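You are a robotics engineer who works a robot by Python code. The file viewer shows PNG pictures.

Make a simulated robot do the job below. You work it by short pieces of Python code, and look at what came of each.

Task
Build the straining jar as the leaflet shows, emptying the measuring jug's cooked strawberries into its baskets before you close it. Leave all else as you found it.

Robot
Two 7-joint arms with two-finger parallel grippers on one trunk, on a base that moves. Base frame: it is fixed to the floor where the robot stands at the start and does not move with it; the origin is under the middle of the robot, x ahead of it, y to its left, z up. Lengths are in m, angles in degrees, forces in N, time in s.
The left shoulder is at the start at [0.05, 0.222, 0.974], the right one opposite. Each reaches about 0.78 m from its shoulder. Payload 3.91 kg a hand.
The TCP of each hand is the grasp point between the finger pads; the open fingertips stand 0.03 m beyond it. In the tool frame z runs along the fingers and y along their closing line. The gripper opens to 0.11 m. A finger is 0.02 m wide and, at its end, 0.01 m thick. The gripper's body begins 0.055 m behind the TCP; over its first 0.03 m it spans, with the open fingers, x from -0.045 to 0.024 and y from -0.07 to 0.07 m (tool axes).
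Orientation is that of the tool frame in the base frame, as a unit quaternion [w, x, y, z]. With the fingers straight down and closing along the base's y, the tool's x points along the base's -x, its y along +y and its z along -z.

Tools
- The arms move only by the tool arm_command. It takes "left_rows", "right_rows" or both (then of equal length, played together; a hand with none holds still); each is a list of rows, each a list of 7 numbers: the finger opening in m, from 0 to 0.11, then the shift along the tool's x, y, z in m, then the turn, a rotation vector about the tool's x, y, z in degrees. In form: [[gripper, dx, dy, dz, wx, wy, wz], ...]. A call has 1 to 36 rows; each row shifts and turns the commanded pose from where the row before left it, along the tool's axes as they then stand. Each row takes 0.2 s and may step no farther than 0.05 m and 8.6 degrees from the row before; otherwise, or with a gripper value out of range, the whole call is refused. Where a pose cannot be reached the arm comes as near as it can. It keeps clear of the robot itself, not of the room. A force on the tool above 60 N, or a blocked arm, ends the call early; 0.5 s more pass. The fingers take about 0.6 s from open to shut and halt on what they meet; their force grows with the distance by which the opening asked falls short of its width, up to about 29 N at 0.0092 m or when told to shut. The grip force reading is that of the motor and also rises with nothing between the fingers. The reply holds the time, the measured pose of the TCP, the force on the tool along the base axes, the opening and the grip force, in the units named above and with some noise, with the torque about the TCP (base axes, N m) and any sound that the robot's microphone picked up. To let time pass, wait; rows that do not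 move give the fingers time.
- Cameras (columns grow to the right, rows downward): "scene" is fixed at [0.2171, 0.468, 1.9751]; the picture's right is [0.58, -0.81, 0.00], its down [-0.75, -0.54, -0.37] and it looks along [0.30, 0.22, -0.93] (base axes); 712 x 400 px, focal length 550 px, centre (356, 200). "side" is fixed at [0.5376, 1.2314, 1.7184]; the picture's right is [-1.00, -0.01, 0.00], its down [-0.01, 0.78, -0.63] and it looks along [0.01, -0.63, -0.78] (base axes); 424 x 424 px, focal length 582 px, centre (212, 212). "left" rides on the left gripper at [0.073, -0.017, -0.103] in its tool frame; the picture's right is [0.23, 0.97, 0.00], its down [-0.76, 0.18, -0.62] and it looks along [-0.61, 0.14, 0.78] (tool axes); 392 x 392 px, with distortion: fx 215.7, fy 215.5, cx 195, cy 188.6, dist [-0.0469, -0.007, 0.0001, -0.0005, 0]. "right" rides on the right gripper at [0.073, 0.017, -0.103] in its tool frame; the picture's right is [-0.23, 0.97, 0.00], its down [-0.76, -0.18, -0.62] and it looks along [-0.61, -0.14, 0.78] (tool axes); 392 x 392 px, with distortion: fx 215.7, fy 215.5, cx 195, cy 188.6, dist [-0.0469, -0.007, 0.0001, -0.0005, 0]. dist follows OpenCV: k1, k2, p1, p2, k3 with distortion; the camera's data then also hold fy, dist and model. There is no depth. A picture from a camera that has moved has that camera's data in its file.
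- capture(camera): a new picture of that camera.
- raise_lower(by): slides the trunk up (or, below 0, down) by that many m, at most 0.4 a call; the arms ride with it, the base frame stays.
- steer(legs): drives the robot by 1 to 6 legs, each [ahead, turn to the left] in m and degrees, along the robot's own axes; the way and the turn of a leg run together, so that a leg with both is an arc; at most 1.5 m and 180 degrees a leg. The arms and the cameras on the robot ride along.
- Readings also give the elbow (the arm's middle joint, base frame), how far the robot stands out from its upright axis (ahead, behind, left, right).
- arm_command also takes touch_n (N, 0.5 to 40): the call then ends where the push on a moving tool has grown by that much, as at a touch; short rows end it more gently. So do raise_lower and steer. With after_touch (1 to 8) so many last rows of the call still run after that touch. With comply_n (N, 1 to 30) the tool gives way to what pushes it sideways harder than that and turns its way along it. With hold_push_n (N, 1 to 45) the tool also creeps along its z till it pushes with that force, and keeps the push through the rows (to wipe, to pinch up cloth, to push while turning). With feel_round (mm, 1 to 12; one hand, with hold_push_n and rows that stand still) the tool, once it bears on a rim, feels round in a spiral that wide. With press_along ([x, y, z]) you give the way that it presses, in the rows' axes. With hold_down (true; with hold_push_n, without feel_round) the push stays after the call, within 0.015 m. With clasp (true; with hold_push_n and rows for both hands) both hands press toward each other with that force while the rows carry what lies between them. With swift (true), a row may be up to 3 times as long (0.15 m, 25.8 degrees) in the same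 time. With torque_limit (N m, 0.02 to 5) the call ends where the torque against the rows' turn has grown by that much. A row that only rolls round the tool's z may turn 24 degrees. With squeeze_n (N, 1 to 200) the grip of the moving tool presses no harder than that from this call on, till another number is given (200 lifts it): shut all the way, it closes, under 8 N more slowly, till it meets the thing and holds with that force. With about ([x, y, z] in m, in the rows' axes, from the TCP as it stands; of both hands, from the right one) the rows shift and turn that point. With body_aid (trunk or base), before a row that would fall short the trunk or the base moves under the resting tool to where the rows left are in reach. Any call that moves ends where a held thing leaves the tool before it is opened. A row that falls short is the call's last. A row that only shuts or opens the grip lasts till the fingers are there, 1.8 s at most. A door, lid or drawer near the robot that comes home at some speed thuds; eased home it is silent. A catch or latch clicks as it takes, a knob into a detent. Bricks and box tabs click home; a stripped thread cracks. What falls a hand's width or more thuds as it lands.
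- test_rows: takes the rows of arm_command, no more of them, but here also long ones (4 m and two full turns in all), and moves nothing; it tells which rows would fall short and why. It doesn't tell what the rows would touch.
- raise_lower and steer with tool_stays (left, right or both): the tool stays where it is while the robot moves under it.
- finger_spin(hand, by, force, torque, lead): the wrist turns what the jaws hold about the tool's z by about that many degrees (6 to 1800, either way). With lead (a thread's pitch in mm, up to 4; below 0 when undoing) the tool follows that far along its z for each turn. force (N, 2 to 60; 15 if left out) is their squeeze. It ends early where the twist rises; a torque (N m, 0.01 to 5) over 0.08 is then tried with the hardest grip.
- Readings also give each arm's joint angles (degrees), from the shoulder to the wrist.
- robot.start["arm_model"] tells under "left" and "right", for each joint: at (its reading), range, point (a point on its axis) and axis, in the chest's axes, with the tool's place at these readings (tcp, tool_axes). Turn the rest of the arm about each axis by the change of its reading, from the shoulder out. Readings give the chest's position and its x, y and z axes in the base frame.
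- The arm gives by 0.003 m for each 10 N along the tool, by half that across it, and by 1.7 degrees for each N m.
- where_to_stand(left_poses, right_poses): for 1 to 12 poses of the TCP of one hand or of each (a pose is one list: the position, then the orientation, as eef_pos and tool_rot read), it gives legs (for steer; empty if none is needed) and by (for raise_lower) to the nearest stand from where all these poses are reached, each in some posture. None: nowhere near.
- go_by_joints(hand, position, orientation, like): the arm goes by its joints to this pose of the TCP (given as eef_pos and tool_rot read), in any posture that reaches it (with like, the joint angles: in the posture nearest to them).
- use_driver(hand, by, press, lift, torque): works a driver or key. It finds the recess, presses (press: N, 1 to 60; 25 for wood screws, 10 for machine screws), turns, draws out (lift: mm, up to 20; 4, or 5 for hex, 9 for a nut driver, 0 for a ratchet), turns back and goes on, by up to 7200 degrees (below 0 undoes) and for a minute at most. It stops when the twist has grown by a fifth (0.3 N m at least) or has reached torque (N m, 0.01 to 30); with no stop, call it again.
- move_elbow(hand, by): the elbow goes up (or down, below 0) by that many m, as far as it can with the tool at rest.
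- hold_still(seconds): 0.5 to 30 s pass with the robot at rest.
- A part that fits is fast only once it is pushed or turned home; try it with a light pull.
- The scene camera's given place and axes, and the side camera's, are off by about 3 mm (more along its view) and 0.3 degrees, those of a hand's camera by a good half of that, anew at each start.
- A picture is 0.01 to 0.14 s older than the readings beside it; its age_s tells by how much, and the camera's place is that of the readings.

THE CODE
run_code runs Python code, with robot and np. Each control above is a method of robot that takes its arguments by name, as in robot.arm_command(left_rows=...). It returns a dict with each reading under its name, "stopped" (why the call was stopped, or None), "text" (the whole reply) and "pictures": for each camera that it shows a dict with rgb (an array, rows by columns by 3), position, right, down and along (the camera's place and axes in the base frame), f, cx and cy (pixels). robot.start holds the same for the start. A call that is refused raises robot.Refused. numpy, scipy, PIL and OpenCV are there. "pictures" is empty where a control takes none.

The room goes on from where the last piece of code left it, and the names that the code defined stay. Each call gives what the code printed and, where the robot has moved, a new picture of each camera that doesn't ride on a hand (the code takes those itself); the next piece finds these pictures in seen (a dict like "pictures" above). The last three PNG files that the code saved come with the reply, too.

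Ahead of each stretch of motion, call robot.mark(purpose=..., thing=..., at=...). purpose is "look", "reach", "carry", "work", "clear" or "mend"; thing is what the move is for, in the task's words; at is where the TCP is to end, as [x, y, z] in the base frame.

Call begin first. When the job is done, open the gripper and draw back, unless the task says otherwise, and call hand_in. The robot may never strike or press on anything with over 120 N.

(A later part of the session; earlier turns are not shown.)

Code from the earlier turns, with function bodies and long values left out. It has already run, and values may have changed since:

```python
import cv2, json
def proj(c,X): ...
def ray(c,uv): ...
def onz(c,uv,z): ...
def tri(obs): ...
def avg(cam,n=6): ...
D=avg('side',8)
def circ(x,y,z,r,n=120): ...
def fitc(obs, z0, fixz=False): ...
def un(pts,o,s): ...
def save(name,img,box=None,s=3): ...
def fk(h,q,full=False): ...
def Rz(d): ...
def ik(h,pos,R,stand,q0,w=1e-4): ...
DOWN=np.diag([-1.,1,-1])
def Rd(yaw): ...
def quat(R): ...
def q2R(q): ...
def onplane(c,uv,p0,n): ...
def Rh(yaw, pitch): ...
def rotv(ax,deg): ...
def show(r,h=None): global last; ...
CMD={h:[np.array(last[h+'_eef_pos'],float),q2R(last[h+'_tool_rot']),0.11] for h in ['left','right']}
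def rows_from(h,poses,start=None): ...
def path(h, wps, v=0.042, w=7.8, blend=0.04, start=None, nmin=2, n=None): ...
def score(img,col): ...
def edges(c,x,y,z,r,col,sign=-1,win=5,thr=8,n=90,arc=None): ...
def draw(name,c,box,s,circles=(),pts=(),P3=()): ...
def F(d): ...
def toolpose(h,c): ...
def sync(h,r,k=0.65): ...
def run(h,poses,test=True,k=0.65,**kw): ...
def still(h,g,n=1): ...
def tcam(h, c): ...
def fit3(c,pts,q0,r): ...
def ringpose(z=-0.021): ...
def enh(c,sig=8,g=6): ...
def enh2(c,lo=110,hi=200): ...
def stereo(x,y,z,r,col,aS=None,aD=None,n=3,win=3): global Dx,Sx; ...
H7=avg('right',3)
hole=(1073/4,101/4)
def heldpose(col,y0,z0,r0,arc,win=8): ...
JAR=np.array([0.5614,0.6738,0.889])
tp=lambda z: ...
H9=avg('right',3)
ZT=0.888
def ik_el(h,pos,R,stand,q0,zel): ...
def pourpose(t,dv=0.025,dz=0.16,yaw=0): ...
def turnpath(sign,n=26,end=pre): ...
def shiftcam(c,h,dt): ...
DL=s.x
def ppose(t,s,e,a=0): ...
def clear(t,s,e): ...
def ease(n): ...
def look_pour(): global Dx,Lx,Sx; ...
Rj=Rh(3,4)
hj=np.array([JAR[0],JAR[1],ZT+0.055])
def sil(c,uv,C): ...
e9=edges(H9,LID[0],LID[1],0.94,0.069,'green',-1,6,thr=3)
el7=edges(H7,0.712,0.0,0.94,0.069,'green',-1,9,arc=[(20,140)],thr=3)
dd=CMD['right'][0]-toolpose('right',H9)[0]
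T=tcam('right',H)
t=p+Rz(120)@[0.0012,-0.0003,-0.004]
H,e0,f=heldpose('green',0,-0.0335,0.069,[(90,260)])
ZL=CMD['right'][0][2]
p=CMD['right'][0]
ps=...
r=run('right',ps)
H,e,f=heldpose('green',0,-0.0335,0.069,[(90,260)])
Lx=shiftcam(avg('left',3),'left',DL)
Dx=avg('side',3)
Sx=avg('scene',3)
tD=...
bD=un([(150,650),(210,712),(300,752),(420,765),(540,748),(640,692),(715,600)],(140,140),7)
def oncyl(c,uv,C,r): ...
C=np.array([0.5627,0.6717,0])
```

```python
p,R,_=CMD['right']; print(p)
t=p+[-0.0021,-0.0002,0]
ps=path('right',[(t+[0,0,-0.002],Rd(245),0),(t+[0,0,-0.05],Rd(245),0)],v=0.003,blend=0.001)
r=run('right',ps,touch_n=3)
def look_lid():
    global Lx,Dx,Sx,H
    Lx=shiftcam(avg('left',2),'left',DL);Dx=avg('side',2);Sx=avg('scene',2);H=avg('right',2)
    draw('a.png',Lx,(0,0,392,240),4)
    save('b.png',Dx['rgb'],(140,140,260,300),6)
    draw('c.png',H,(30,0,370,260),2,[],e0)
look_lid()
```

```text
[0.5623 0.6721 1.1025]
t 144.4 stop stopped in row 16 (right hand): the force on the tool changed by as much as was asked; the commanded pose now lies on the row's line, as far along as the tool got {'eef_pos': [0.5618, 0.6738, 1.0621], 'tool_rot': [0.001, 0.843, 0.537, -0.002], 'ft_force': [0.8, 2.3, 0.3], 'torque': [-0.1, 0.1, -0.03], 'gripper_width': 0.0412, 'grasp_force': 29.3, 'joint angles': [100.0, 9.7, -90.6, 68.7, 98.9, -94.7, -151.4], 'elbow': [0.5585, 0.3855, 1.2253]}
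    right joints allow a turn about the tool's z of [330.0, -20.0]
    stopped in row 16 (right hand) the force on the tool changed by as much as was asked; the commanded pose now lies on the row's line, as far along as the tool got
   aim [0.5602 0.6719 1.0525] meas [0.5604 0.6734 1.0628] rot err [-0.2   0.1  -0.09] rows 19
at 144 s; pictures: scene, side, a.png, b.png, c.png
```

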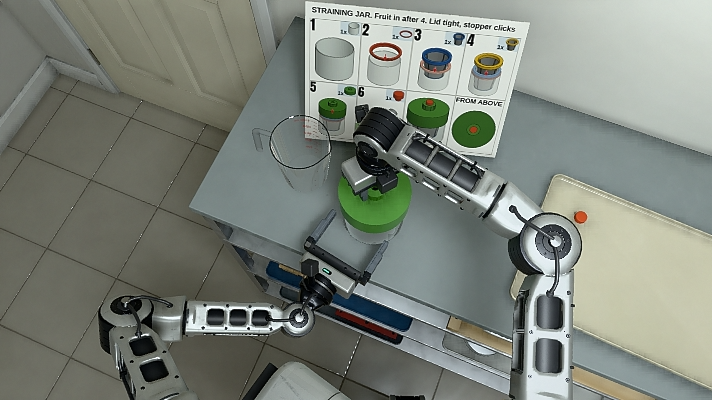

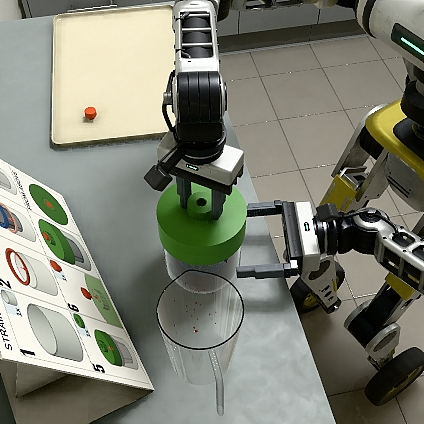

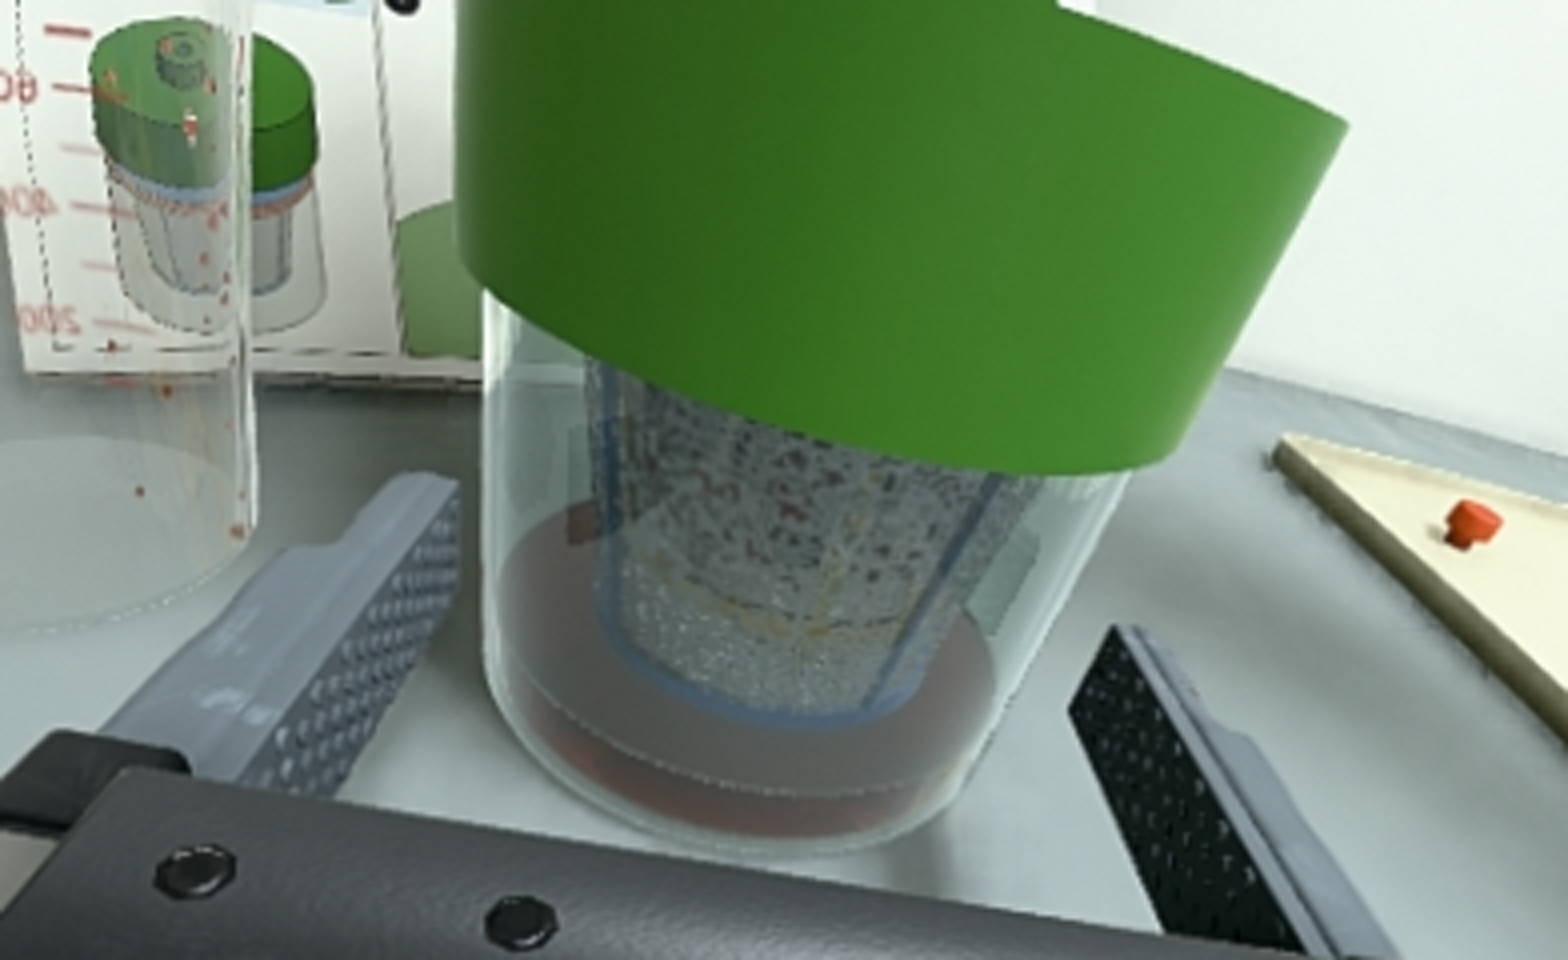

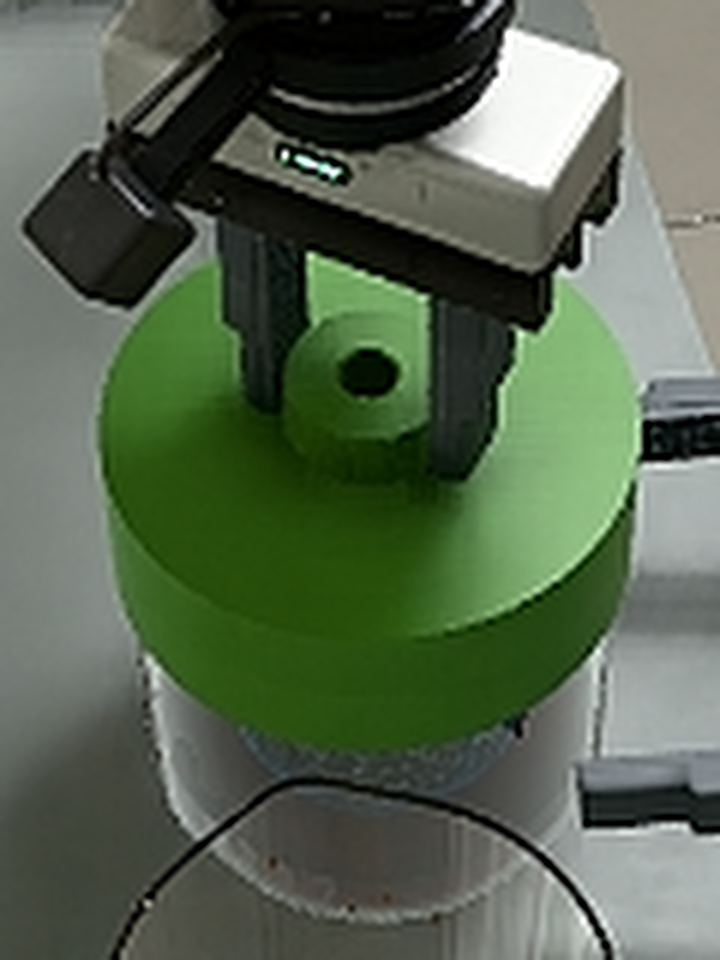

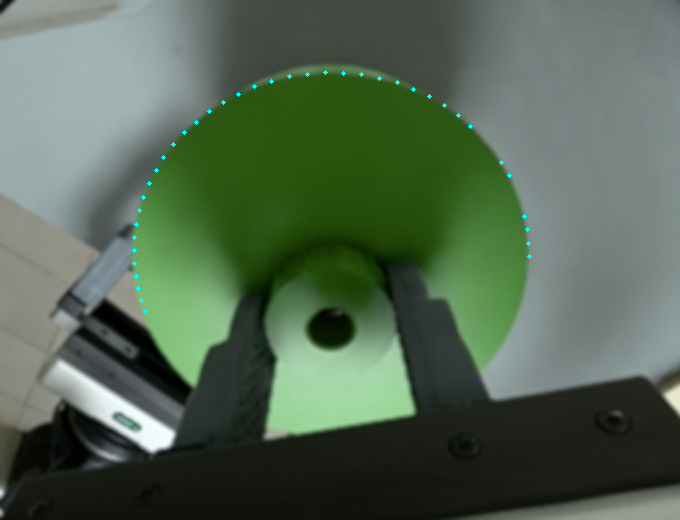

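```python
robot.mark(purpose='reach',thing='jar',at=list(hj-0.063*Rj[:,2]))
r=run('left',path('left',[(hj-0.057*Rj[:,2],Rj,0.11)],v=0.0025),touch_n=2.5)
print('right',r['right_ft_force'],r['right_torque'],'dist',(hj-CMD['left'][0])@Rj[:,2])
r=run('left',still('left',0.10),squeeze_n=18)
print('right',r['right_mean force'],r['right_torque'])
look_lid()
```

```text
t 147.0 stop stopped in row 10 (left hand): the force on the tool changed by as much as was asked; the commanded pose now lies on the row's line, as far along as the tool got {'eef_pos': [0.498, 0.6691, 0.9469], 'tool_rot': [-0.02, 0.733, 0.019, 0.68], 'ft_force': [-0.5, -0.9, 0.4], 'torque': [0.03, -0.02, -0.04], 'gripper_width': 0.1099, 'grasp_force': 0.2, 'joint angles': [57.2, 37.9, -100.1, 117.3, -41.6, -55.2, -77.4], 'elbow': [0.1259, 0.87, 1.0362]}
    left joints allow a turn about the tool's z of [130.0, -290.0]
    stopped in row 10 (left hand) the force on the tool changed by as much as was asked; the commanded pose now lies on the row's line, as far along as the tool got
   aim [0.5046 0.6708 0.947 ] meas [0.4976 0.669  0.9472] rot err [0.22 0.29 0.06] rows 12
right [0.7, 2.4, -0.4] [-0.06, 0.02, -0.01] dist 0.06408519935985511
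t 147.9 stop None {'eef_pos': [0.4958, 0.6695, 0.9461], 'tool_rot': [-0.02, 0.733, 0.019, 0.679], 'ft_force': [-4.3, -0.9, 0.1], 'mean force': [-2.68, -0.85, 0.4], 'torque': [0.05, -0.03, -0.01], 'gripper_width': 0.1067, 'grasp_force': 14.3, 'joint angles': [57.1, 38.0, -100.1, 117.8, -41.6, -55.6, -77.6], 'elbow': [0.1253, 0.869, 1.0359]}
    left_mean force [-2.68, -0.85, 0.4]
    right_mean force [2.61, 1.08, -0.19]
    left joints allow a turn about the tool's z of [130.0, -290.0]
   aim [0.4976 0.669  0.9472] meas [0.496  0.6689 0.9458] rot err [-0.07  0.11  0.17] rows 1
right [2.61, 1.08, -0.19] [-0.12, 0.06, -0.07]
at 148 s; pictures: scene, side, a.png, b.png, c.png
```

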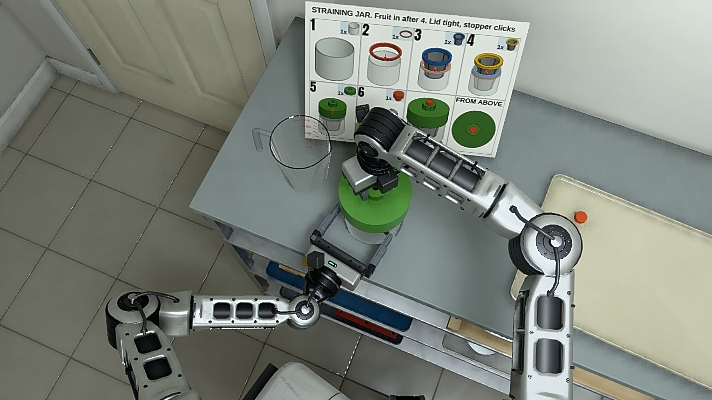

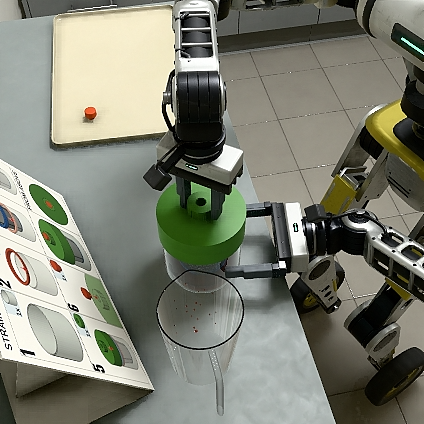

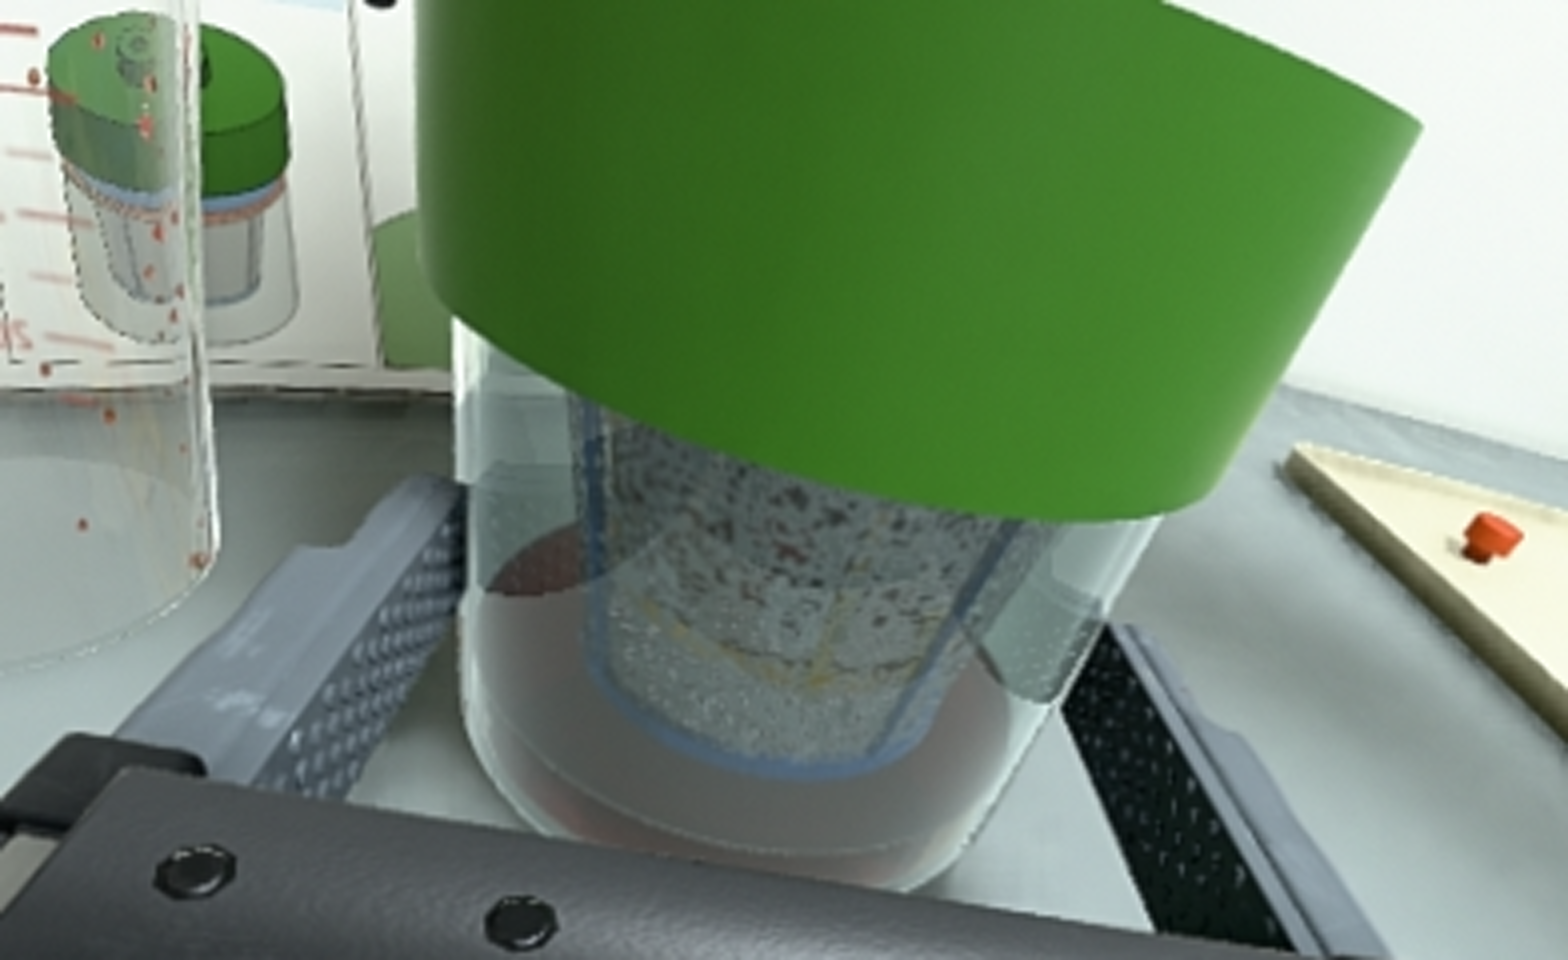

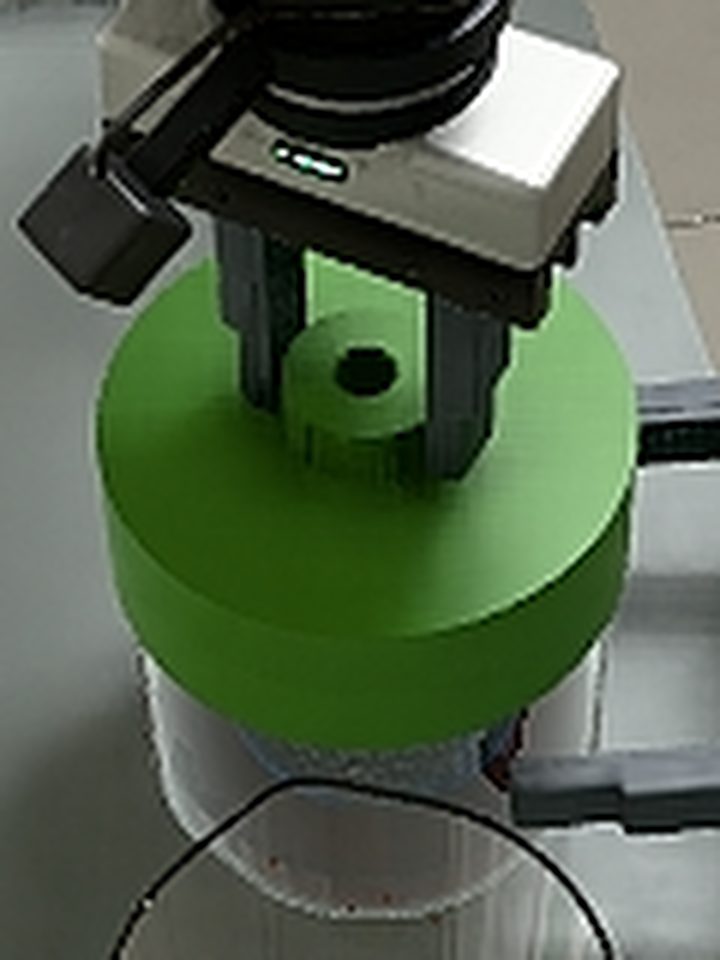

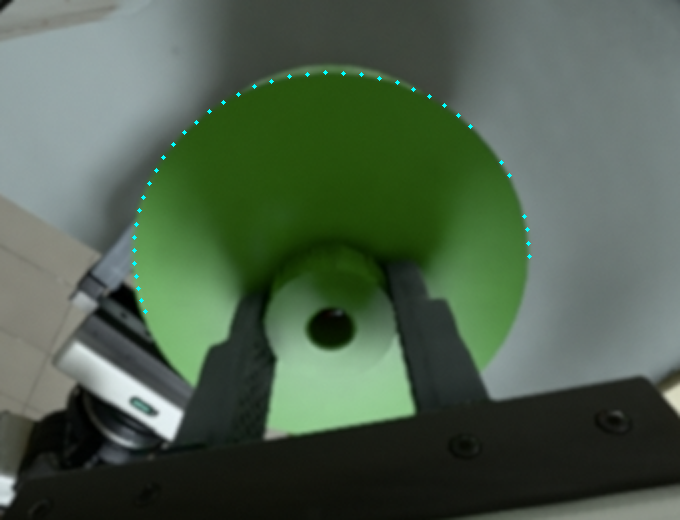

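```python
def yawof(R): return np.degrees(np.arctan2(-R[1,0],-R[0,0]))%360
def turn(n,step,**kw):
    p,R,_=CMD['right']
    r=run('right',[(p,R@Rz(step*(k+1)),0.0) for k in range(n)],k=1.0,**kw)
    print('yaw',yawof(CMD['right'][1]),'left',r['left_ft_force'],r['left_torque'],r['left_gripper_width'],r['left_grasp_force'])
    return r
robot.mark(purpose='work',thing='green lid',at=[JAR[0],JAR[1],1.058])
Lb=Lx
r=turn(26,12,hold_push_n=6,torque_limit=0.4)
print(r['text'][-500:])
look_lid()
```

```text
t 153.5 stop None {'eef_pos': [0.5603, 0.6732, 1.0582], 'tool_rot': [0.002, 0.552, 0.834, 0.0], 'ft_force': [4.5, 0.7, 4.7], 'torque': [-0.03, 0.08, 0.14], 'gripper_width': 0.0412, 'grasp_force': 29.3, 'joint angles': [97.9, 9.9, -88.0, 69.1, 96.0, -96.0, 160.8], 'elbow': [0.5599, 0.3867, 1.2168]}
    right joints allow a turn about the tool's z of [10.0, -330.0]
   aim [0.5604 0.6734 1.0628] meas [0.5603 0.673  1.059 ] rot err [ 0.11 -0.2   0.03] rows 26
yaw 292.93955825211253 left [-6.2, -0.2, -0.1] [0.01, -0.08, -0.05] 0.106 15.7
0.03, 0.08, 0.14]
right_gripper_width: 0.0412
right_grasp_force: 29.3
right_joint angles: [97.9, 9.9, -88.0, 69.1, 96.0, -96.0, 160.8]
right_elbow: [0.5599, 0.3867, 1.2168]
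right joints allow a turn about the tool's z of: [10.0, -330.0]
trunk travel left (down, up): [-0.417, 0.066]
robot x, y, heading: [0.1342, 0.4024, 34.2]
stands out: [0.565, 0.293, 0.453, 0.316]
chest position: [0.1329, 0.4032, 1.1757]
chest axes: [[0.8276, 0.5613, 0.0004], [-0.5613, 0.8276, -0.0001], [-0.0004, -0.0001, 1.0]]
at 154 s; pictures: scene, side, a.png, b.png, c.png
```

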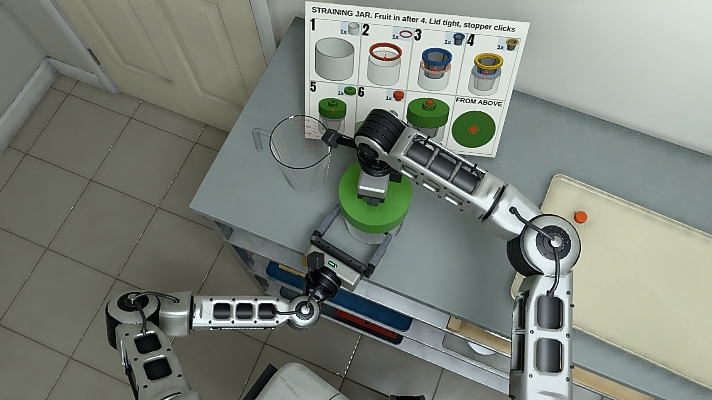

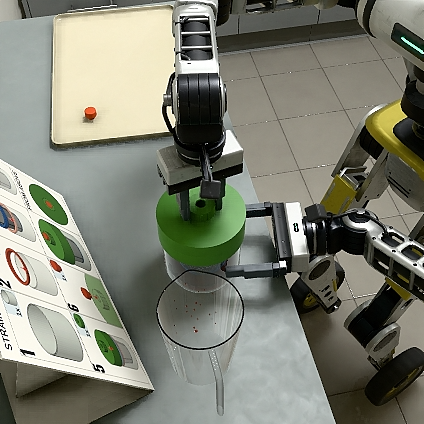

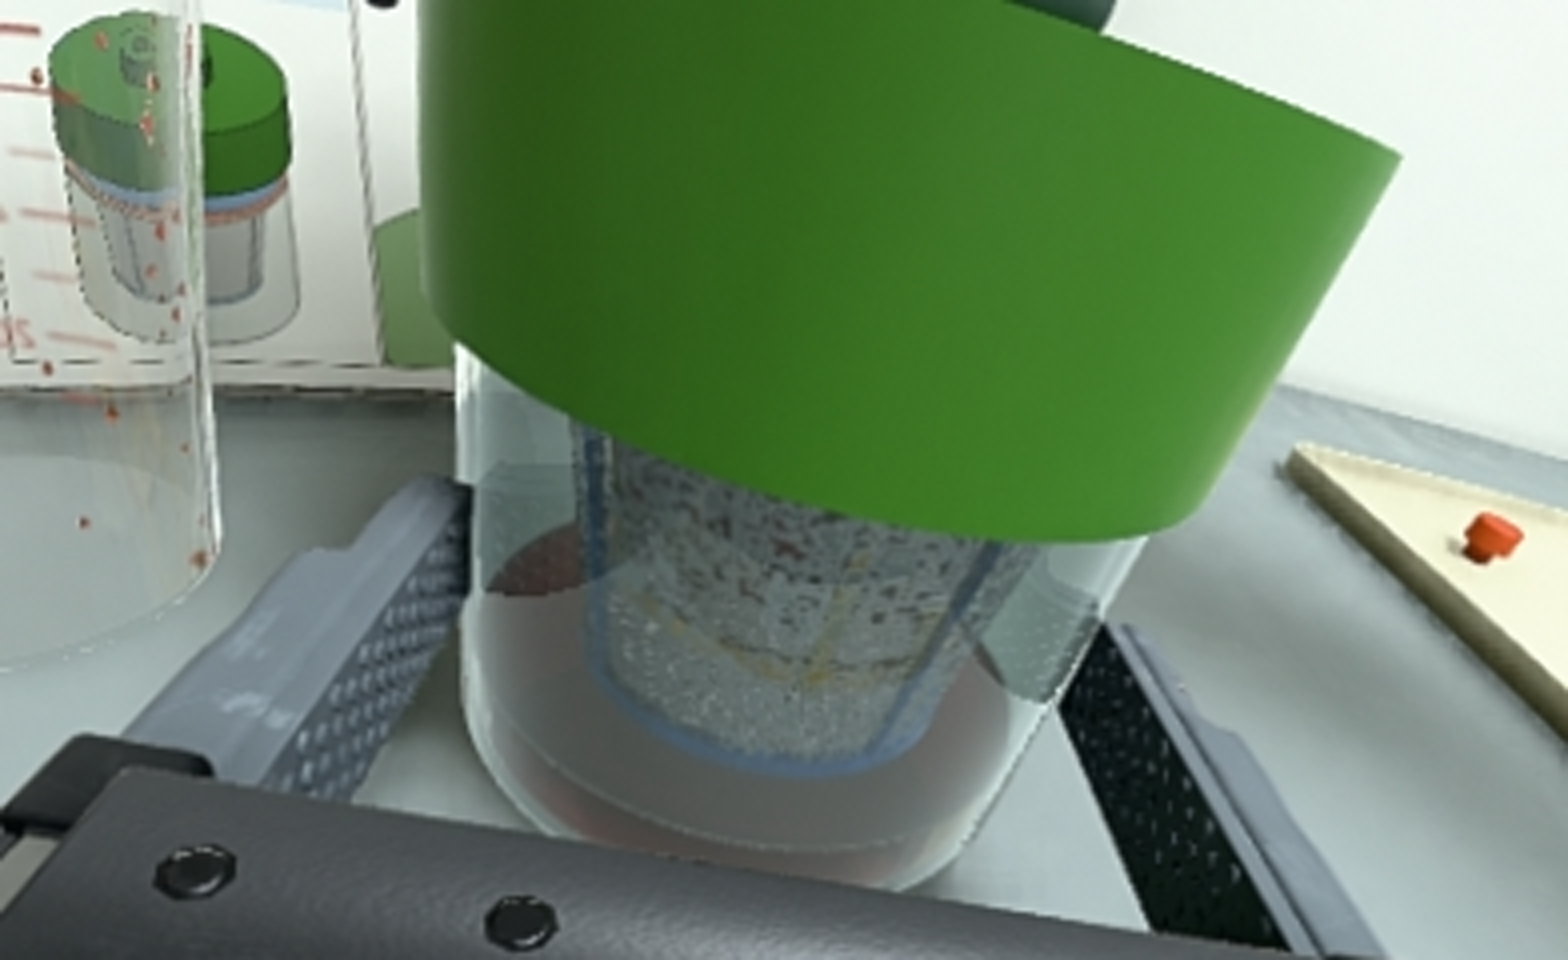

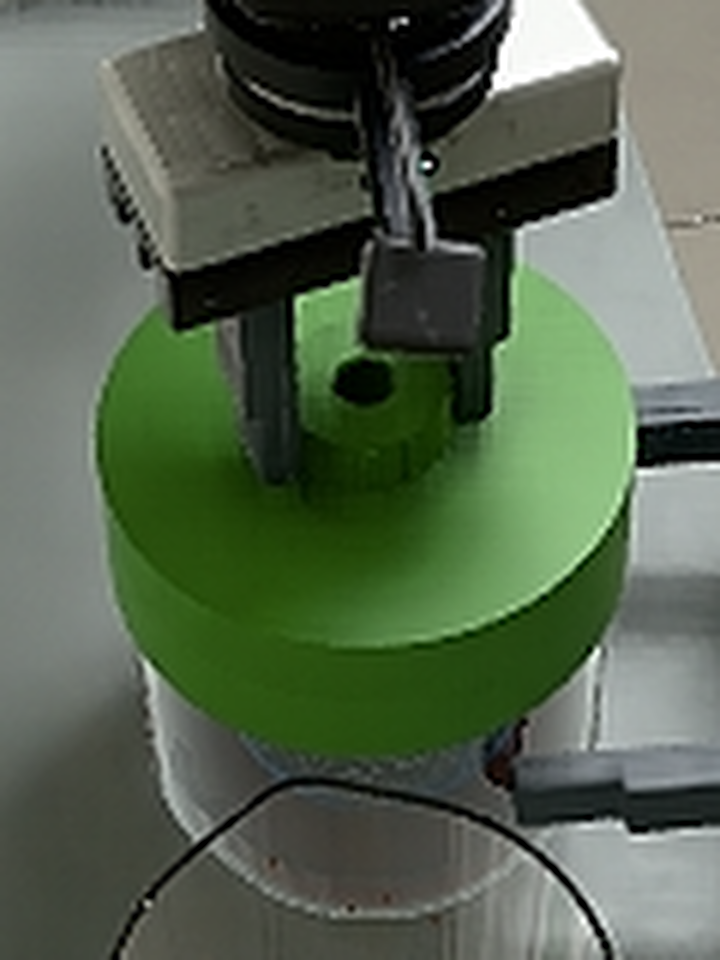

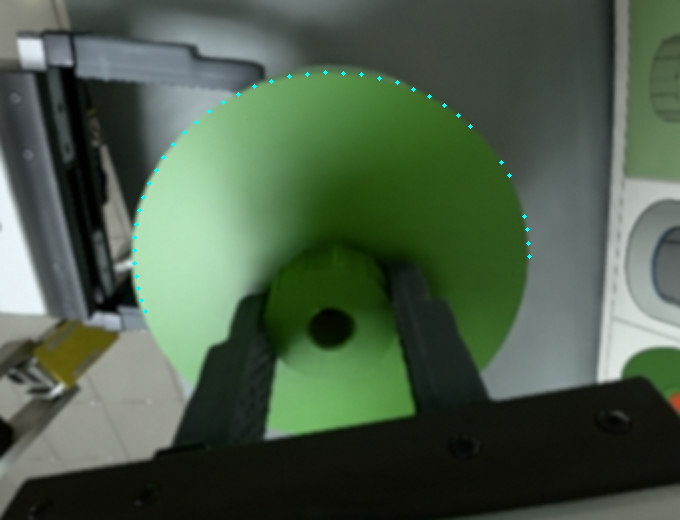

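```python
p,R,_=CMD['right']; y0=yawof(R)
rows=[[0.056,0,0,-0.002,0,0,0],[0.056,0,0,0,0,0,0]]+[[0.056,0,0,0,0,0,-a] for a in [12]+[23.5]*11+[12]]
r=robot.arm_command(right_rows=rows); sync('right',r,1.0); CMD['right'][2]=0.056; show(r,'right')
print('left',r['left_ft_force'],r['left_torque'],r['left_gripper_width'],r['left_grasp_force'])
def holeuv(c,uv,w=22):
    x0,y0=int(uv[0])-w,int(uv[1])-w; g_=c['rgb'][y0:y0+2*w,x0:x0+2*w,1].astype(float)
    ctr=np.median(g_[w-4:w+4,w-4:w+4]); yy,xx=np.mgrid[:2*w,:2*w]; ring=np.abs(np.hypot(xx-w,yy-w)-w+3)<2
    m=(g_<(ctr+np.percentile(g_[ring],15))/2).astype(np.uint8); n,lab=cv2.connectedComponents(m); m=lab==lab[w,w]
    return np.array([xx[m].mean()+x0+.5,yy[m].mean()+y0+.5]),np.sqrt(m.sum()/np.pi)
u0,_=holeuv(H,(195.5,164)); T=tcam('right',H); print('held',onz(T,u0,-0.0165))
H=avg('right',3); u1,rr=holeuv(H,(195.5,164)); print('now',onz(T,u1,-0.0175),rr)
_,e,f=heldpose('green',0,-0.036,0.069,[(90,260)]);print(f)
draw('a.png',H,(30,0,370,260),3,[],e0+[u1])
```

```text
t 155.1 stop stopped in row 3 (left hand): the held thing left the tool; the commanded pose is now the measured one {'eef_pos': [0.5631, 0.6737, 1.0587], 'tool_rot': [0.001, 0.54, 0.842, 0.0], 'ft_force': [1.8, 0.9, 0.9], 'torque': [0.01, 0.0, 0.02], 'gripper_width': 0.0565, 'grasp_force': 1.0, 'joint angles': [97.8, 9.8, -87.8, 68.8, 95.8, -96.1, 158.9], 'elbow': [0.5599, 0.3867, 1.2168]}
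    right joints allow a turn about the tool's z of [10.0, -330.0]
    stopped in row 3 (left hand) the held thing left the tool; the commanded pose is now the measured one
left [0.2, 0.1, 0.3] [0.0, -0.01, 0.0] 0.1002 0.0
held [-0.0004  0.0004 -0.0165]
now [ 0.0036  0.0069 -0.0175] 10.793582275744573
(array([-0.0083,  0.0301,  0.1231]), array([-62.7538, 221.8919]), np.float64(9.020562075079397e-16))
at 155 s; pictures: scene, side, a.png
```

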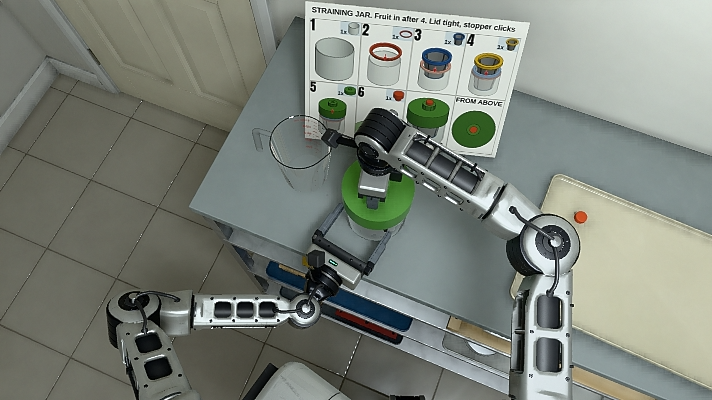

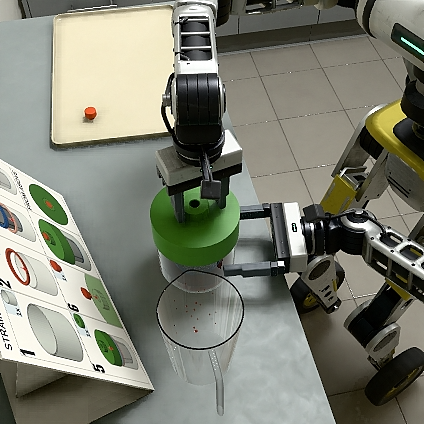

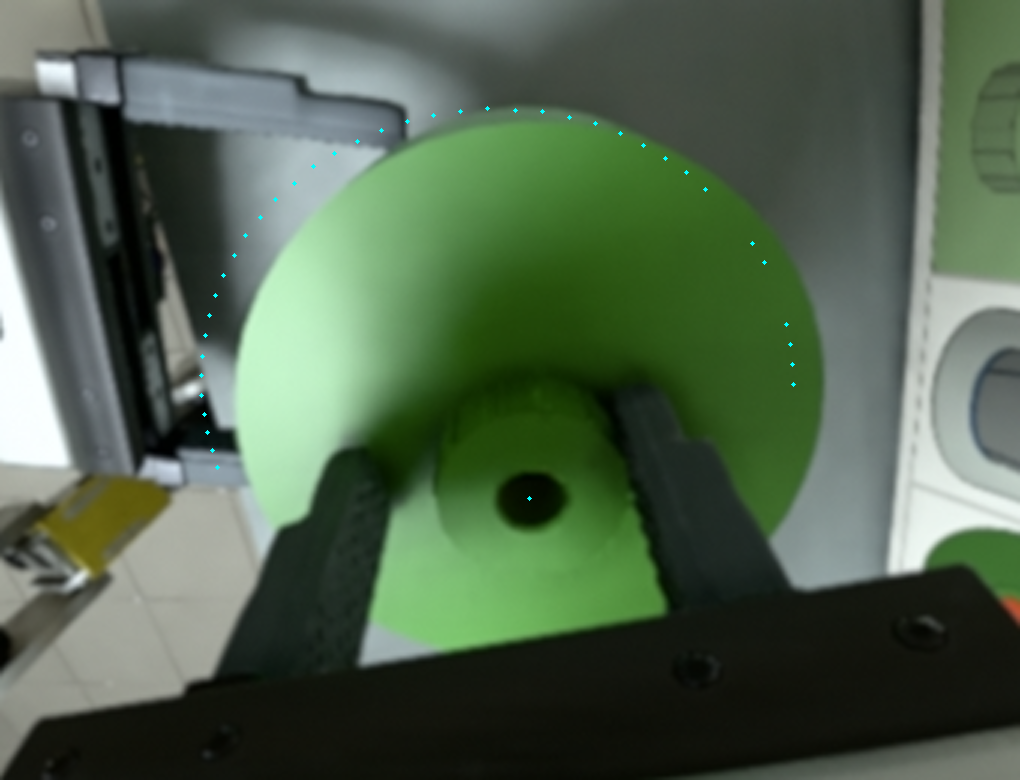

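```python
p,R,_=CMD['right']
t=p+R@DOWN@[0.0033,0.0067,0.0008]
robot.mark(purpose='mend',thing='green lid',at=list(t))
R=Rd(yawof(R)); angs=np.cumsum([12]+[23.5]*11+[12])
r=run('right',[((p+t)/2,R,0.058),(t,R,0.06)]+[(t,R@Rz(-a),0.06) for a in angs],k=1.0)
H=avg('right',3); u1,rr=holeuv(H,(195.5,164)); print('now',onz(T,u1,-0.018),rr)
_,e,f=heldpose('green',0,-0.036,0.069,[(90,140),(215,265)]);print(f, F(fitc([(T,e)],-0.037,True)))
draw('a.png',H,(30,0,370,260),3,[],e0+[u1])
```

```text
t 158.8 stop None {'eef_pos': [0.5691, 0.6731, 1.0593], 'tool_rot': [0.0, 0.948, 0.32, 0.001], 'ft_force': [-0.2, 0.0, -0.5], 'torque': [0.01, 0.01, -0.01], 'gripper_width': 0.0593, 'grasp_force': 0.0, 'joint angles': [94.9, 9.6, -83.0, 67.4, 91.5, -99.1, -124.9], 'elbow': [0.5594, 0.389, 1.2046]}
    right joints allow a turn about the tool's z of [300.0, -40.0]
   aim [0.5711 0.6738 1.0594] meas [0.5693 0.673  1.06  ] rot err [ 0.06 -0.04  0.14] rows 15
now [-0.0008  0.0013 -0.018 ] 9.949591680222808
(array([-0.0006,  0.0013, -0.0354]), array([-2.359 ,  0.1887]), np.float64(5.8753191387428405e-05)) {'x': 0.0004, 'y': 0.0012, 'z': -0.037, 'r': 0.0696, 'rms': 0.0001}
at 159 s; pictures: scene, side, a.png
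```

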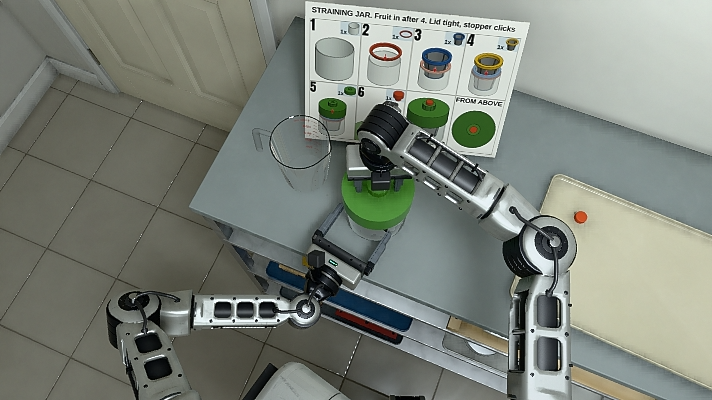

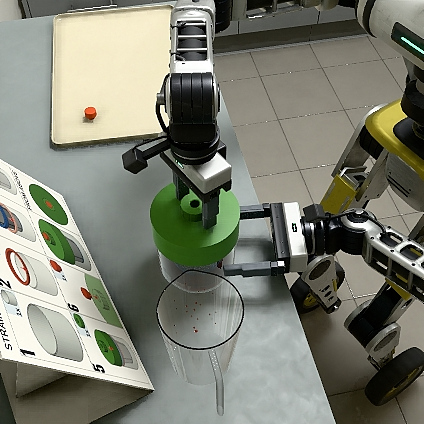

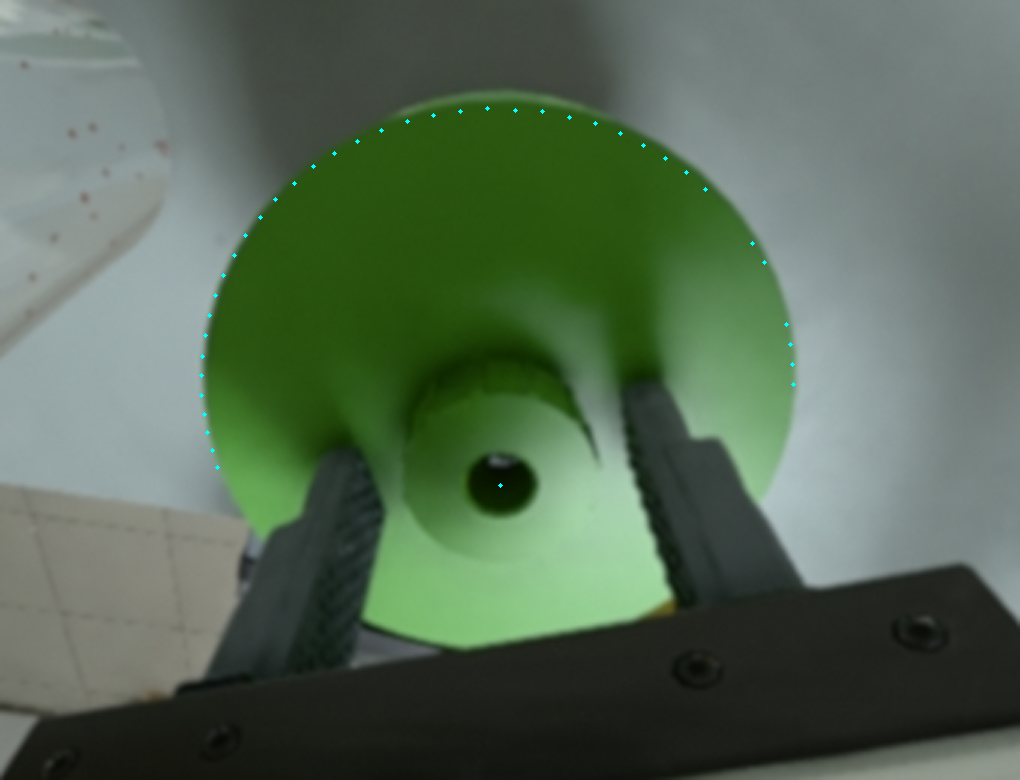

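```python
p,R,_=CMD['right']; R=Rd(yawof(R))
t=p+R@DOWN@[-0.0003,0.0009,-0.0012]
r=run('right',[(t,R,0.052),(t,R,0.0)],k=1.0)
JAR=np.array([*CMD['right'][0][:2],0.889]); print(JAR)
hj=np.array([JAR[0],JAR[1],ZT+0.055]); sync('left',r,1.0)
robot.mark(purpose='mend',thing='jar',at=list(hj-0.064*Rj[:,2]))
CMD['left'][2]=0.11
r=run('left',still('left',0.11)+path('left',[(hj-0.058*Rj[:,2],Rj,0.11)],v=0.0025),touch_n=2.5)
print('dist',(hj-CMD['left'][0])@Rj[:,2])
r=run('left',still('left',0.10),squeeze_n=18)
Lb=shiftcam(avg('left',2),'left',DL)
robot.mark(purpose='work',thing='green lid',at=[JAR[0],JAR[1],1.056])
print('yaw0',yawof(CMD['right'][1]))
r=turn(35,8,hold_push_n=8,torque_limit=0.4)
look_lid()
```

```text
t 159.8 stop None {'eef_pos': [0.5705, 0.6715, 1.0592], 'tool_rot': [0.0, 0.948, 0.32, 0.001], 'ft_force': [1.0, -0.3, 2.8], 'torque': [-0.02, 0.03, -0.01], 'gripper_width': 0.0408, 'grasp_force': 28.4, 'joint angles': [94.8, 9.8, -83.0, 67.6, 91.4, -99.1, -125.0], 'elbow': [0.5629, 0.387, 1.2035]}
    right joints allow a turn about the tool's z of [300.0, -40.0]
   aim [0.5701 0.6725 1.0588] meas [0.57   0.6721 1.0594] rot err [ 0.05 -0.08 -0.02] rows 2
[0.57   0.6721 0.889 ]
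t 162.1 stop stopped in row 8 (left hand): the force on the tool changed by as much as was asked; the commanded pose now lies on the row's line, as far along as the tool got {'eef_pos': [0.5078, 0.6699, 0.948], 'tool_rot': [-0.017, 0.733, 0.017, 0.68], 'ft_force': [-1.2, -0.1, 0.0], 'torque': [-0.04, 0.02, -0.03], 'gripper_width': 0.1099, 'grasp_force': 0.1, 'joint angles': [57.6, 36.7, -99.4, 115.5, -41.0, -54.0, -77.1], 'elbow': [0.1357, 0.868, 1.0406]}
    left joints allow a turn about the tool's z of [130.0, -290.0]
    stopped in row 8 (left hand) the force on the tool changed by as much as was asked; the commanded pose now lies on the row's line, as far along as the tool got
   aim [0.5122 0.6691 0.947 ] meas [0.5079 0.6694 0.9482] rot err [ 0.09  0.28 -0.17] rows 8
dist 0.06234977710250071
t 163.0 stop None {'eef_pos': [0.5066, 0.6683, 0.948], 'tool_rot': [-0.017, 0.733, 0.017, 0.68], 'ft_force': [-7.1, -0.8, 0.3], 'mean force': [-5.28, -0.82, 0.81], 'torque': [-0.01, -0.07, 0.04], 'gripper_width': 0.1039, 'grasp_force': 11.7, 'joint angles': [57.3, 36.9, -99.5, 115.9, -41.4, -54.2, -77.1], 'elbow': [0.1307, 0.8672, 1.0371]}
    left_mean force [-5.28, -0.82, 0.81]
    right_mean force [3.61, 0.39, 0.09]
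    left joints allow a turn about the tool's z of [130.0, -290.0]
   aim [0.5079 0.6694 0.9482] meas [0.5065 0.6684 0.9475] rot err [-0.02 -0.03 -0.11] rows 1
yaw0 217.2563250696803
t 169.3 stop stopped in row 29 (right hand): the torque grew by the amount asked; the commanded pose is now the measured one {'eef_pos': [0.5743, 0.6708, 1.0564], 'tool_rot': [0.004, 0.016, 1.0, 0.001], 'ft_force': [1.8, -0.2, -1.1], 'torque': [-0.05, 0.02, -0.1], 'gripper_width': 0.0408, 'grasp_force': 28.7, 'joint angles': [88.8, 9.1, -73.3, 67.8, 82.0, -104.7, 93.3], 'elbow': [0.56, 0.3901, 1.1755]}
    right joints allow a turn about the tool's z of [80.0, -260.0]
    stopped in row 29 (right hand) the torque grew by the amount asked; the commanded pose is now the measured one
   aim [0.57   0.6721 1.0594] meas [0.5747 0.6708 1.0568] rot err [-0.24 -0.47 60.93] rows 35
yaw 358.1899985173154 left [-2.2, 0.1, -0.7] [-0.01, -0.01, 0.0] 0.1007 1.9
at 169 s; pictures: scene, side, a.png, b.png, c.png
```

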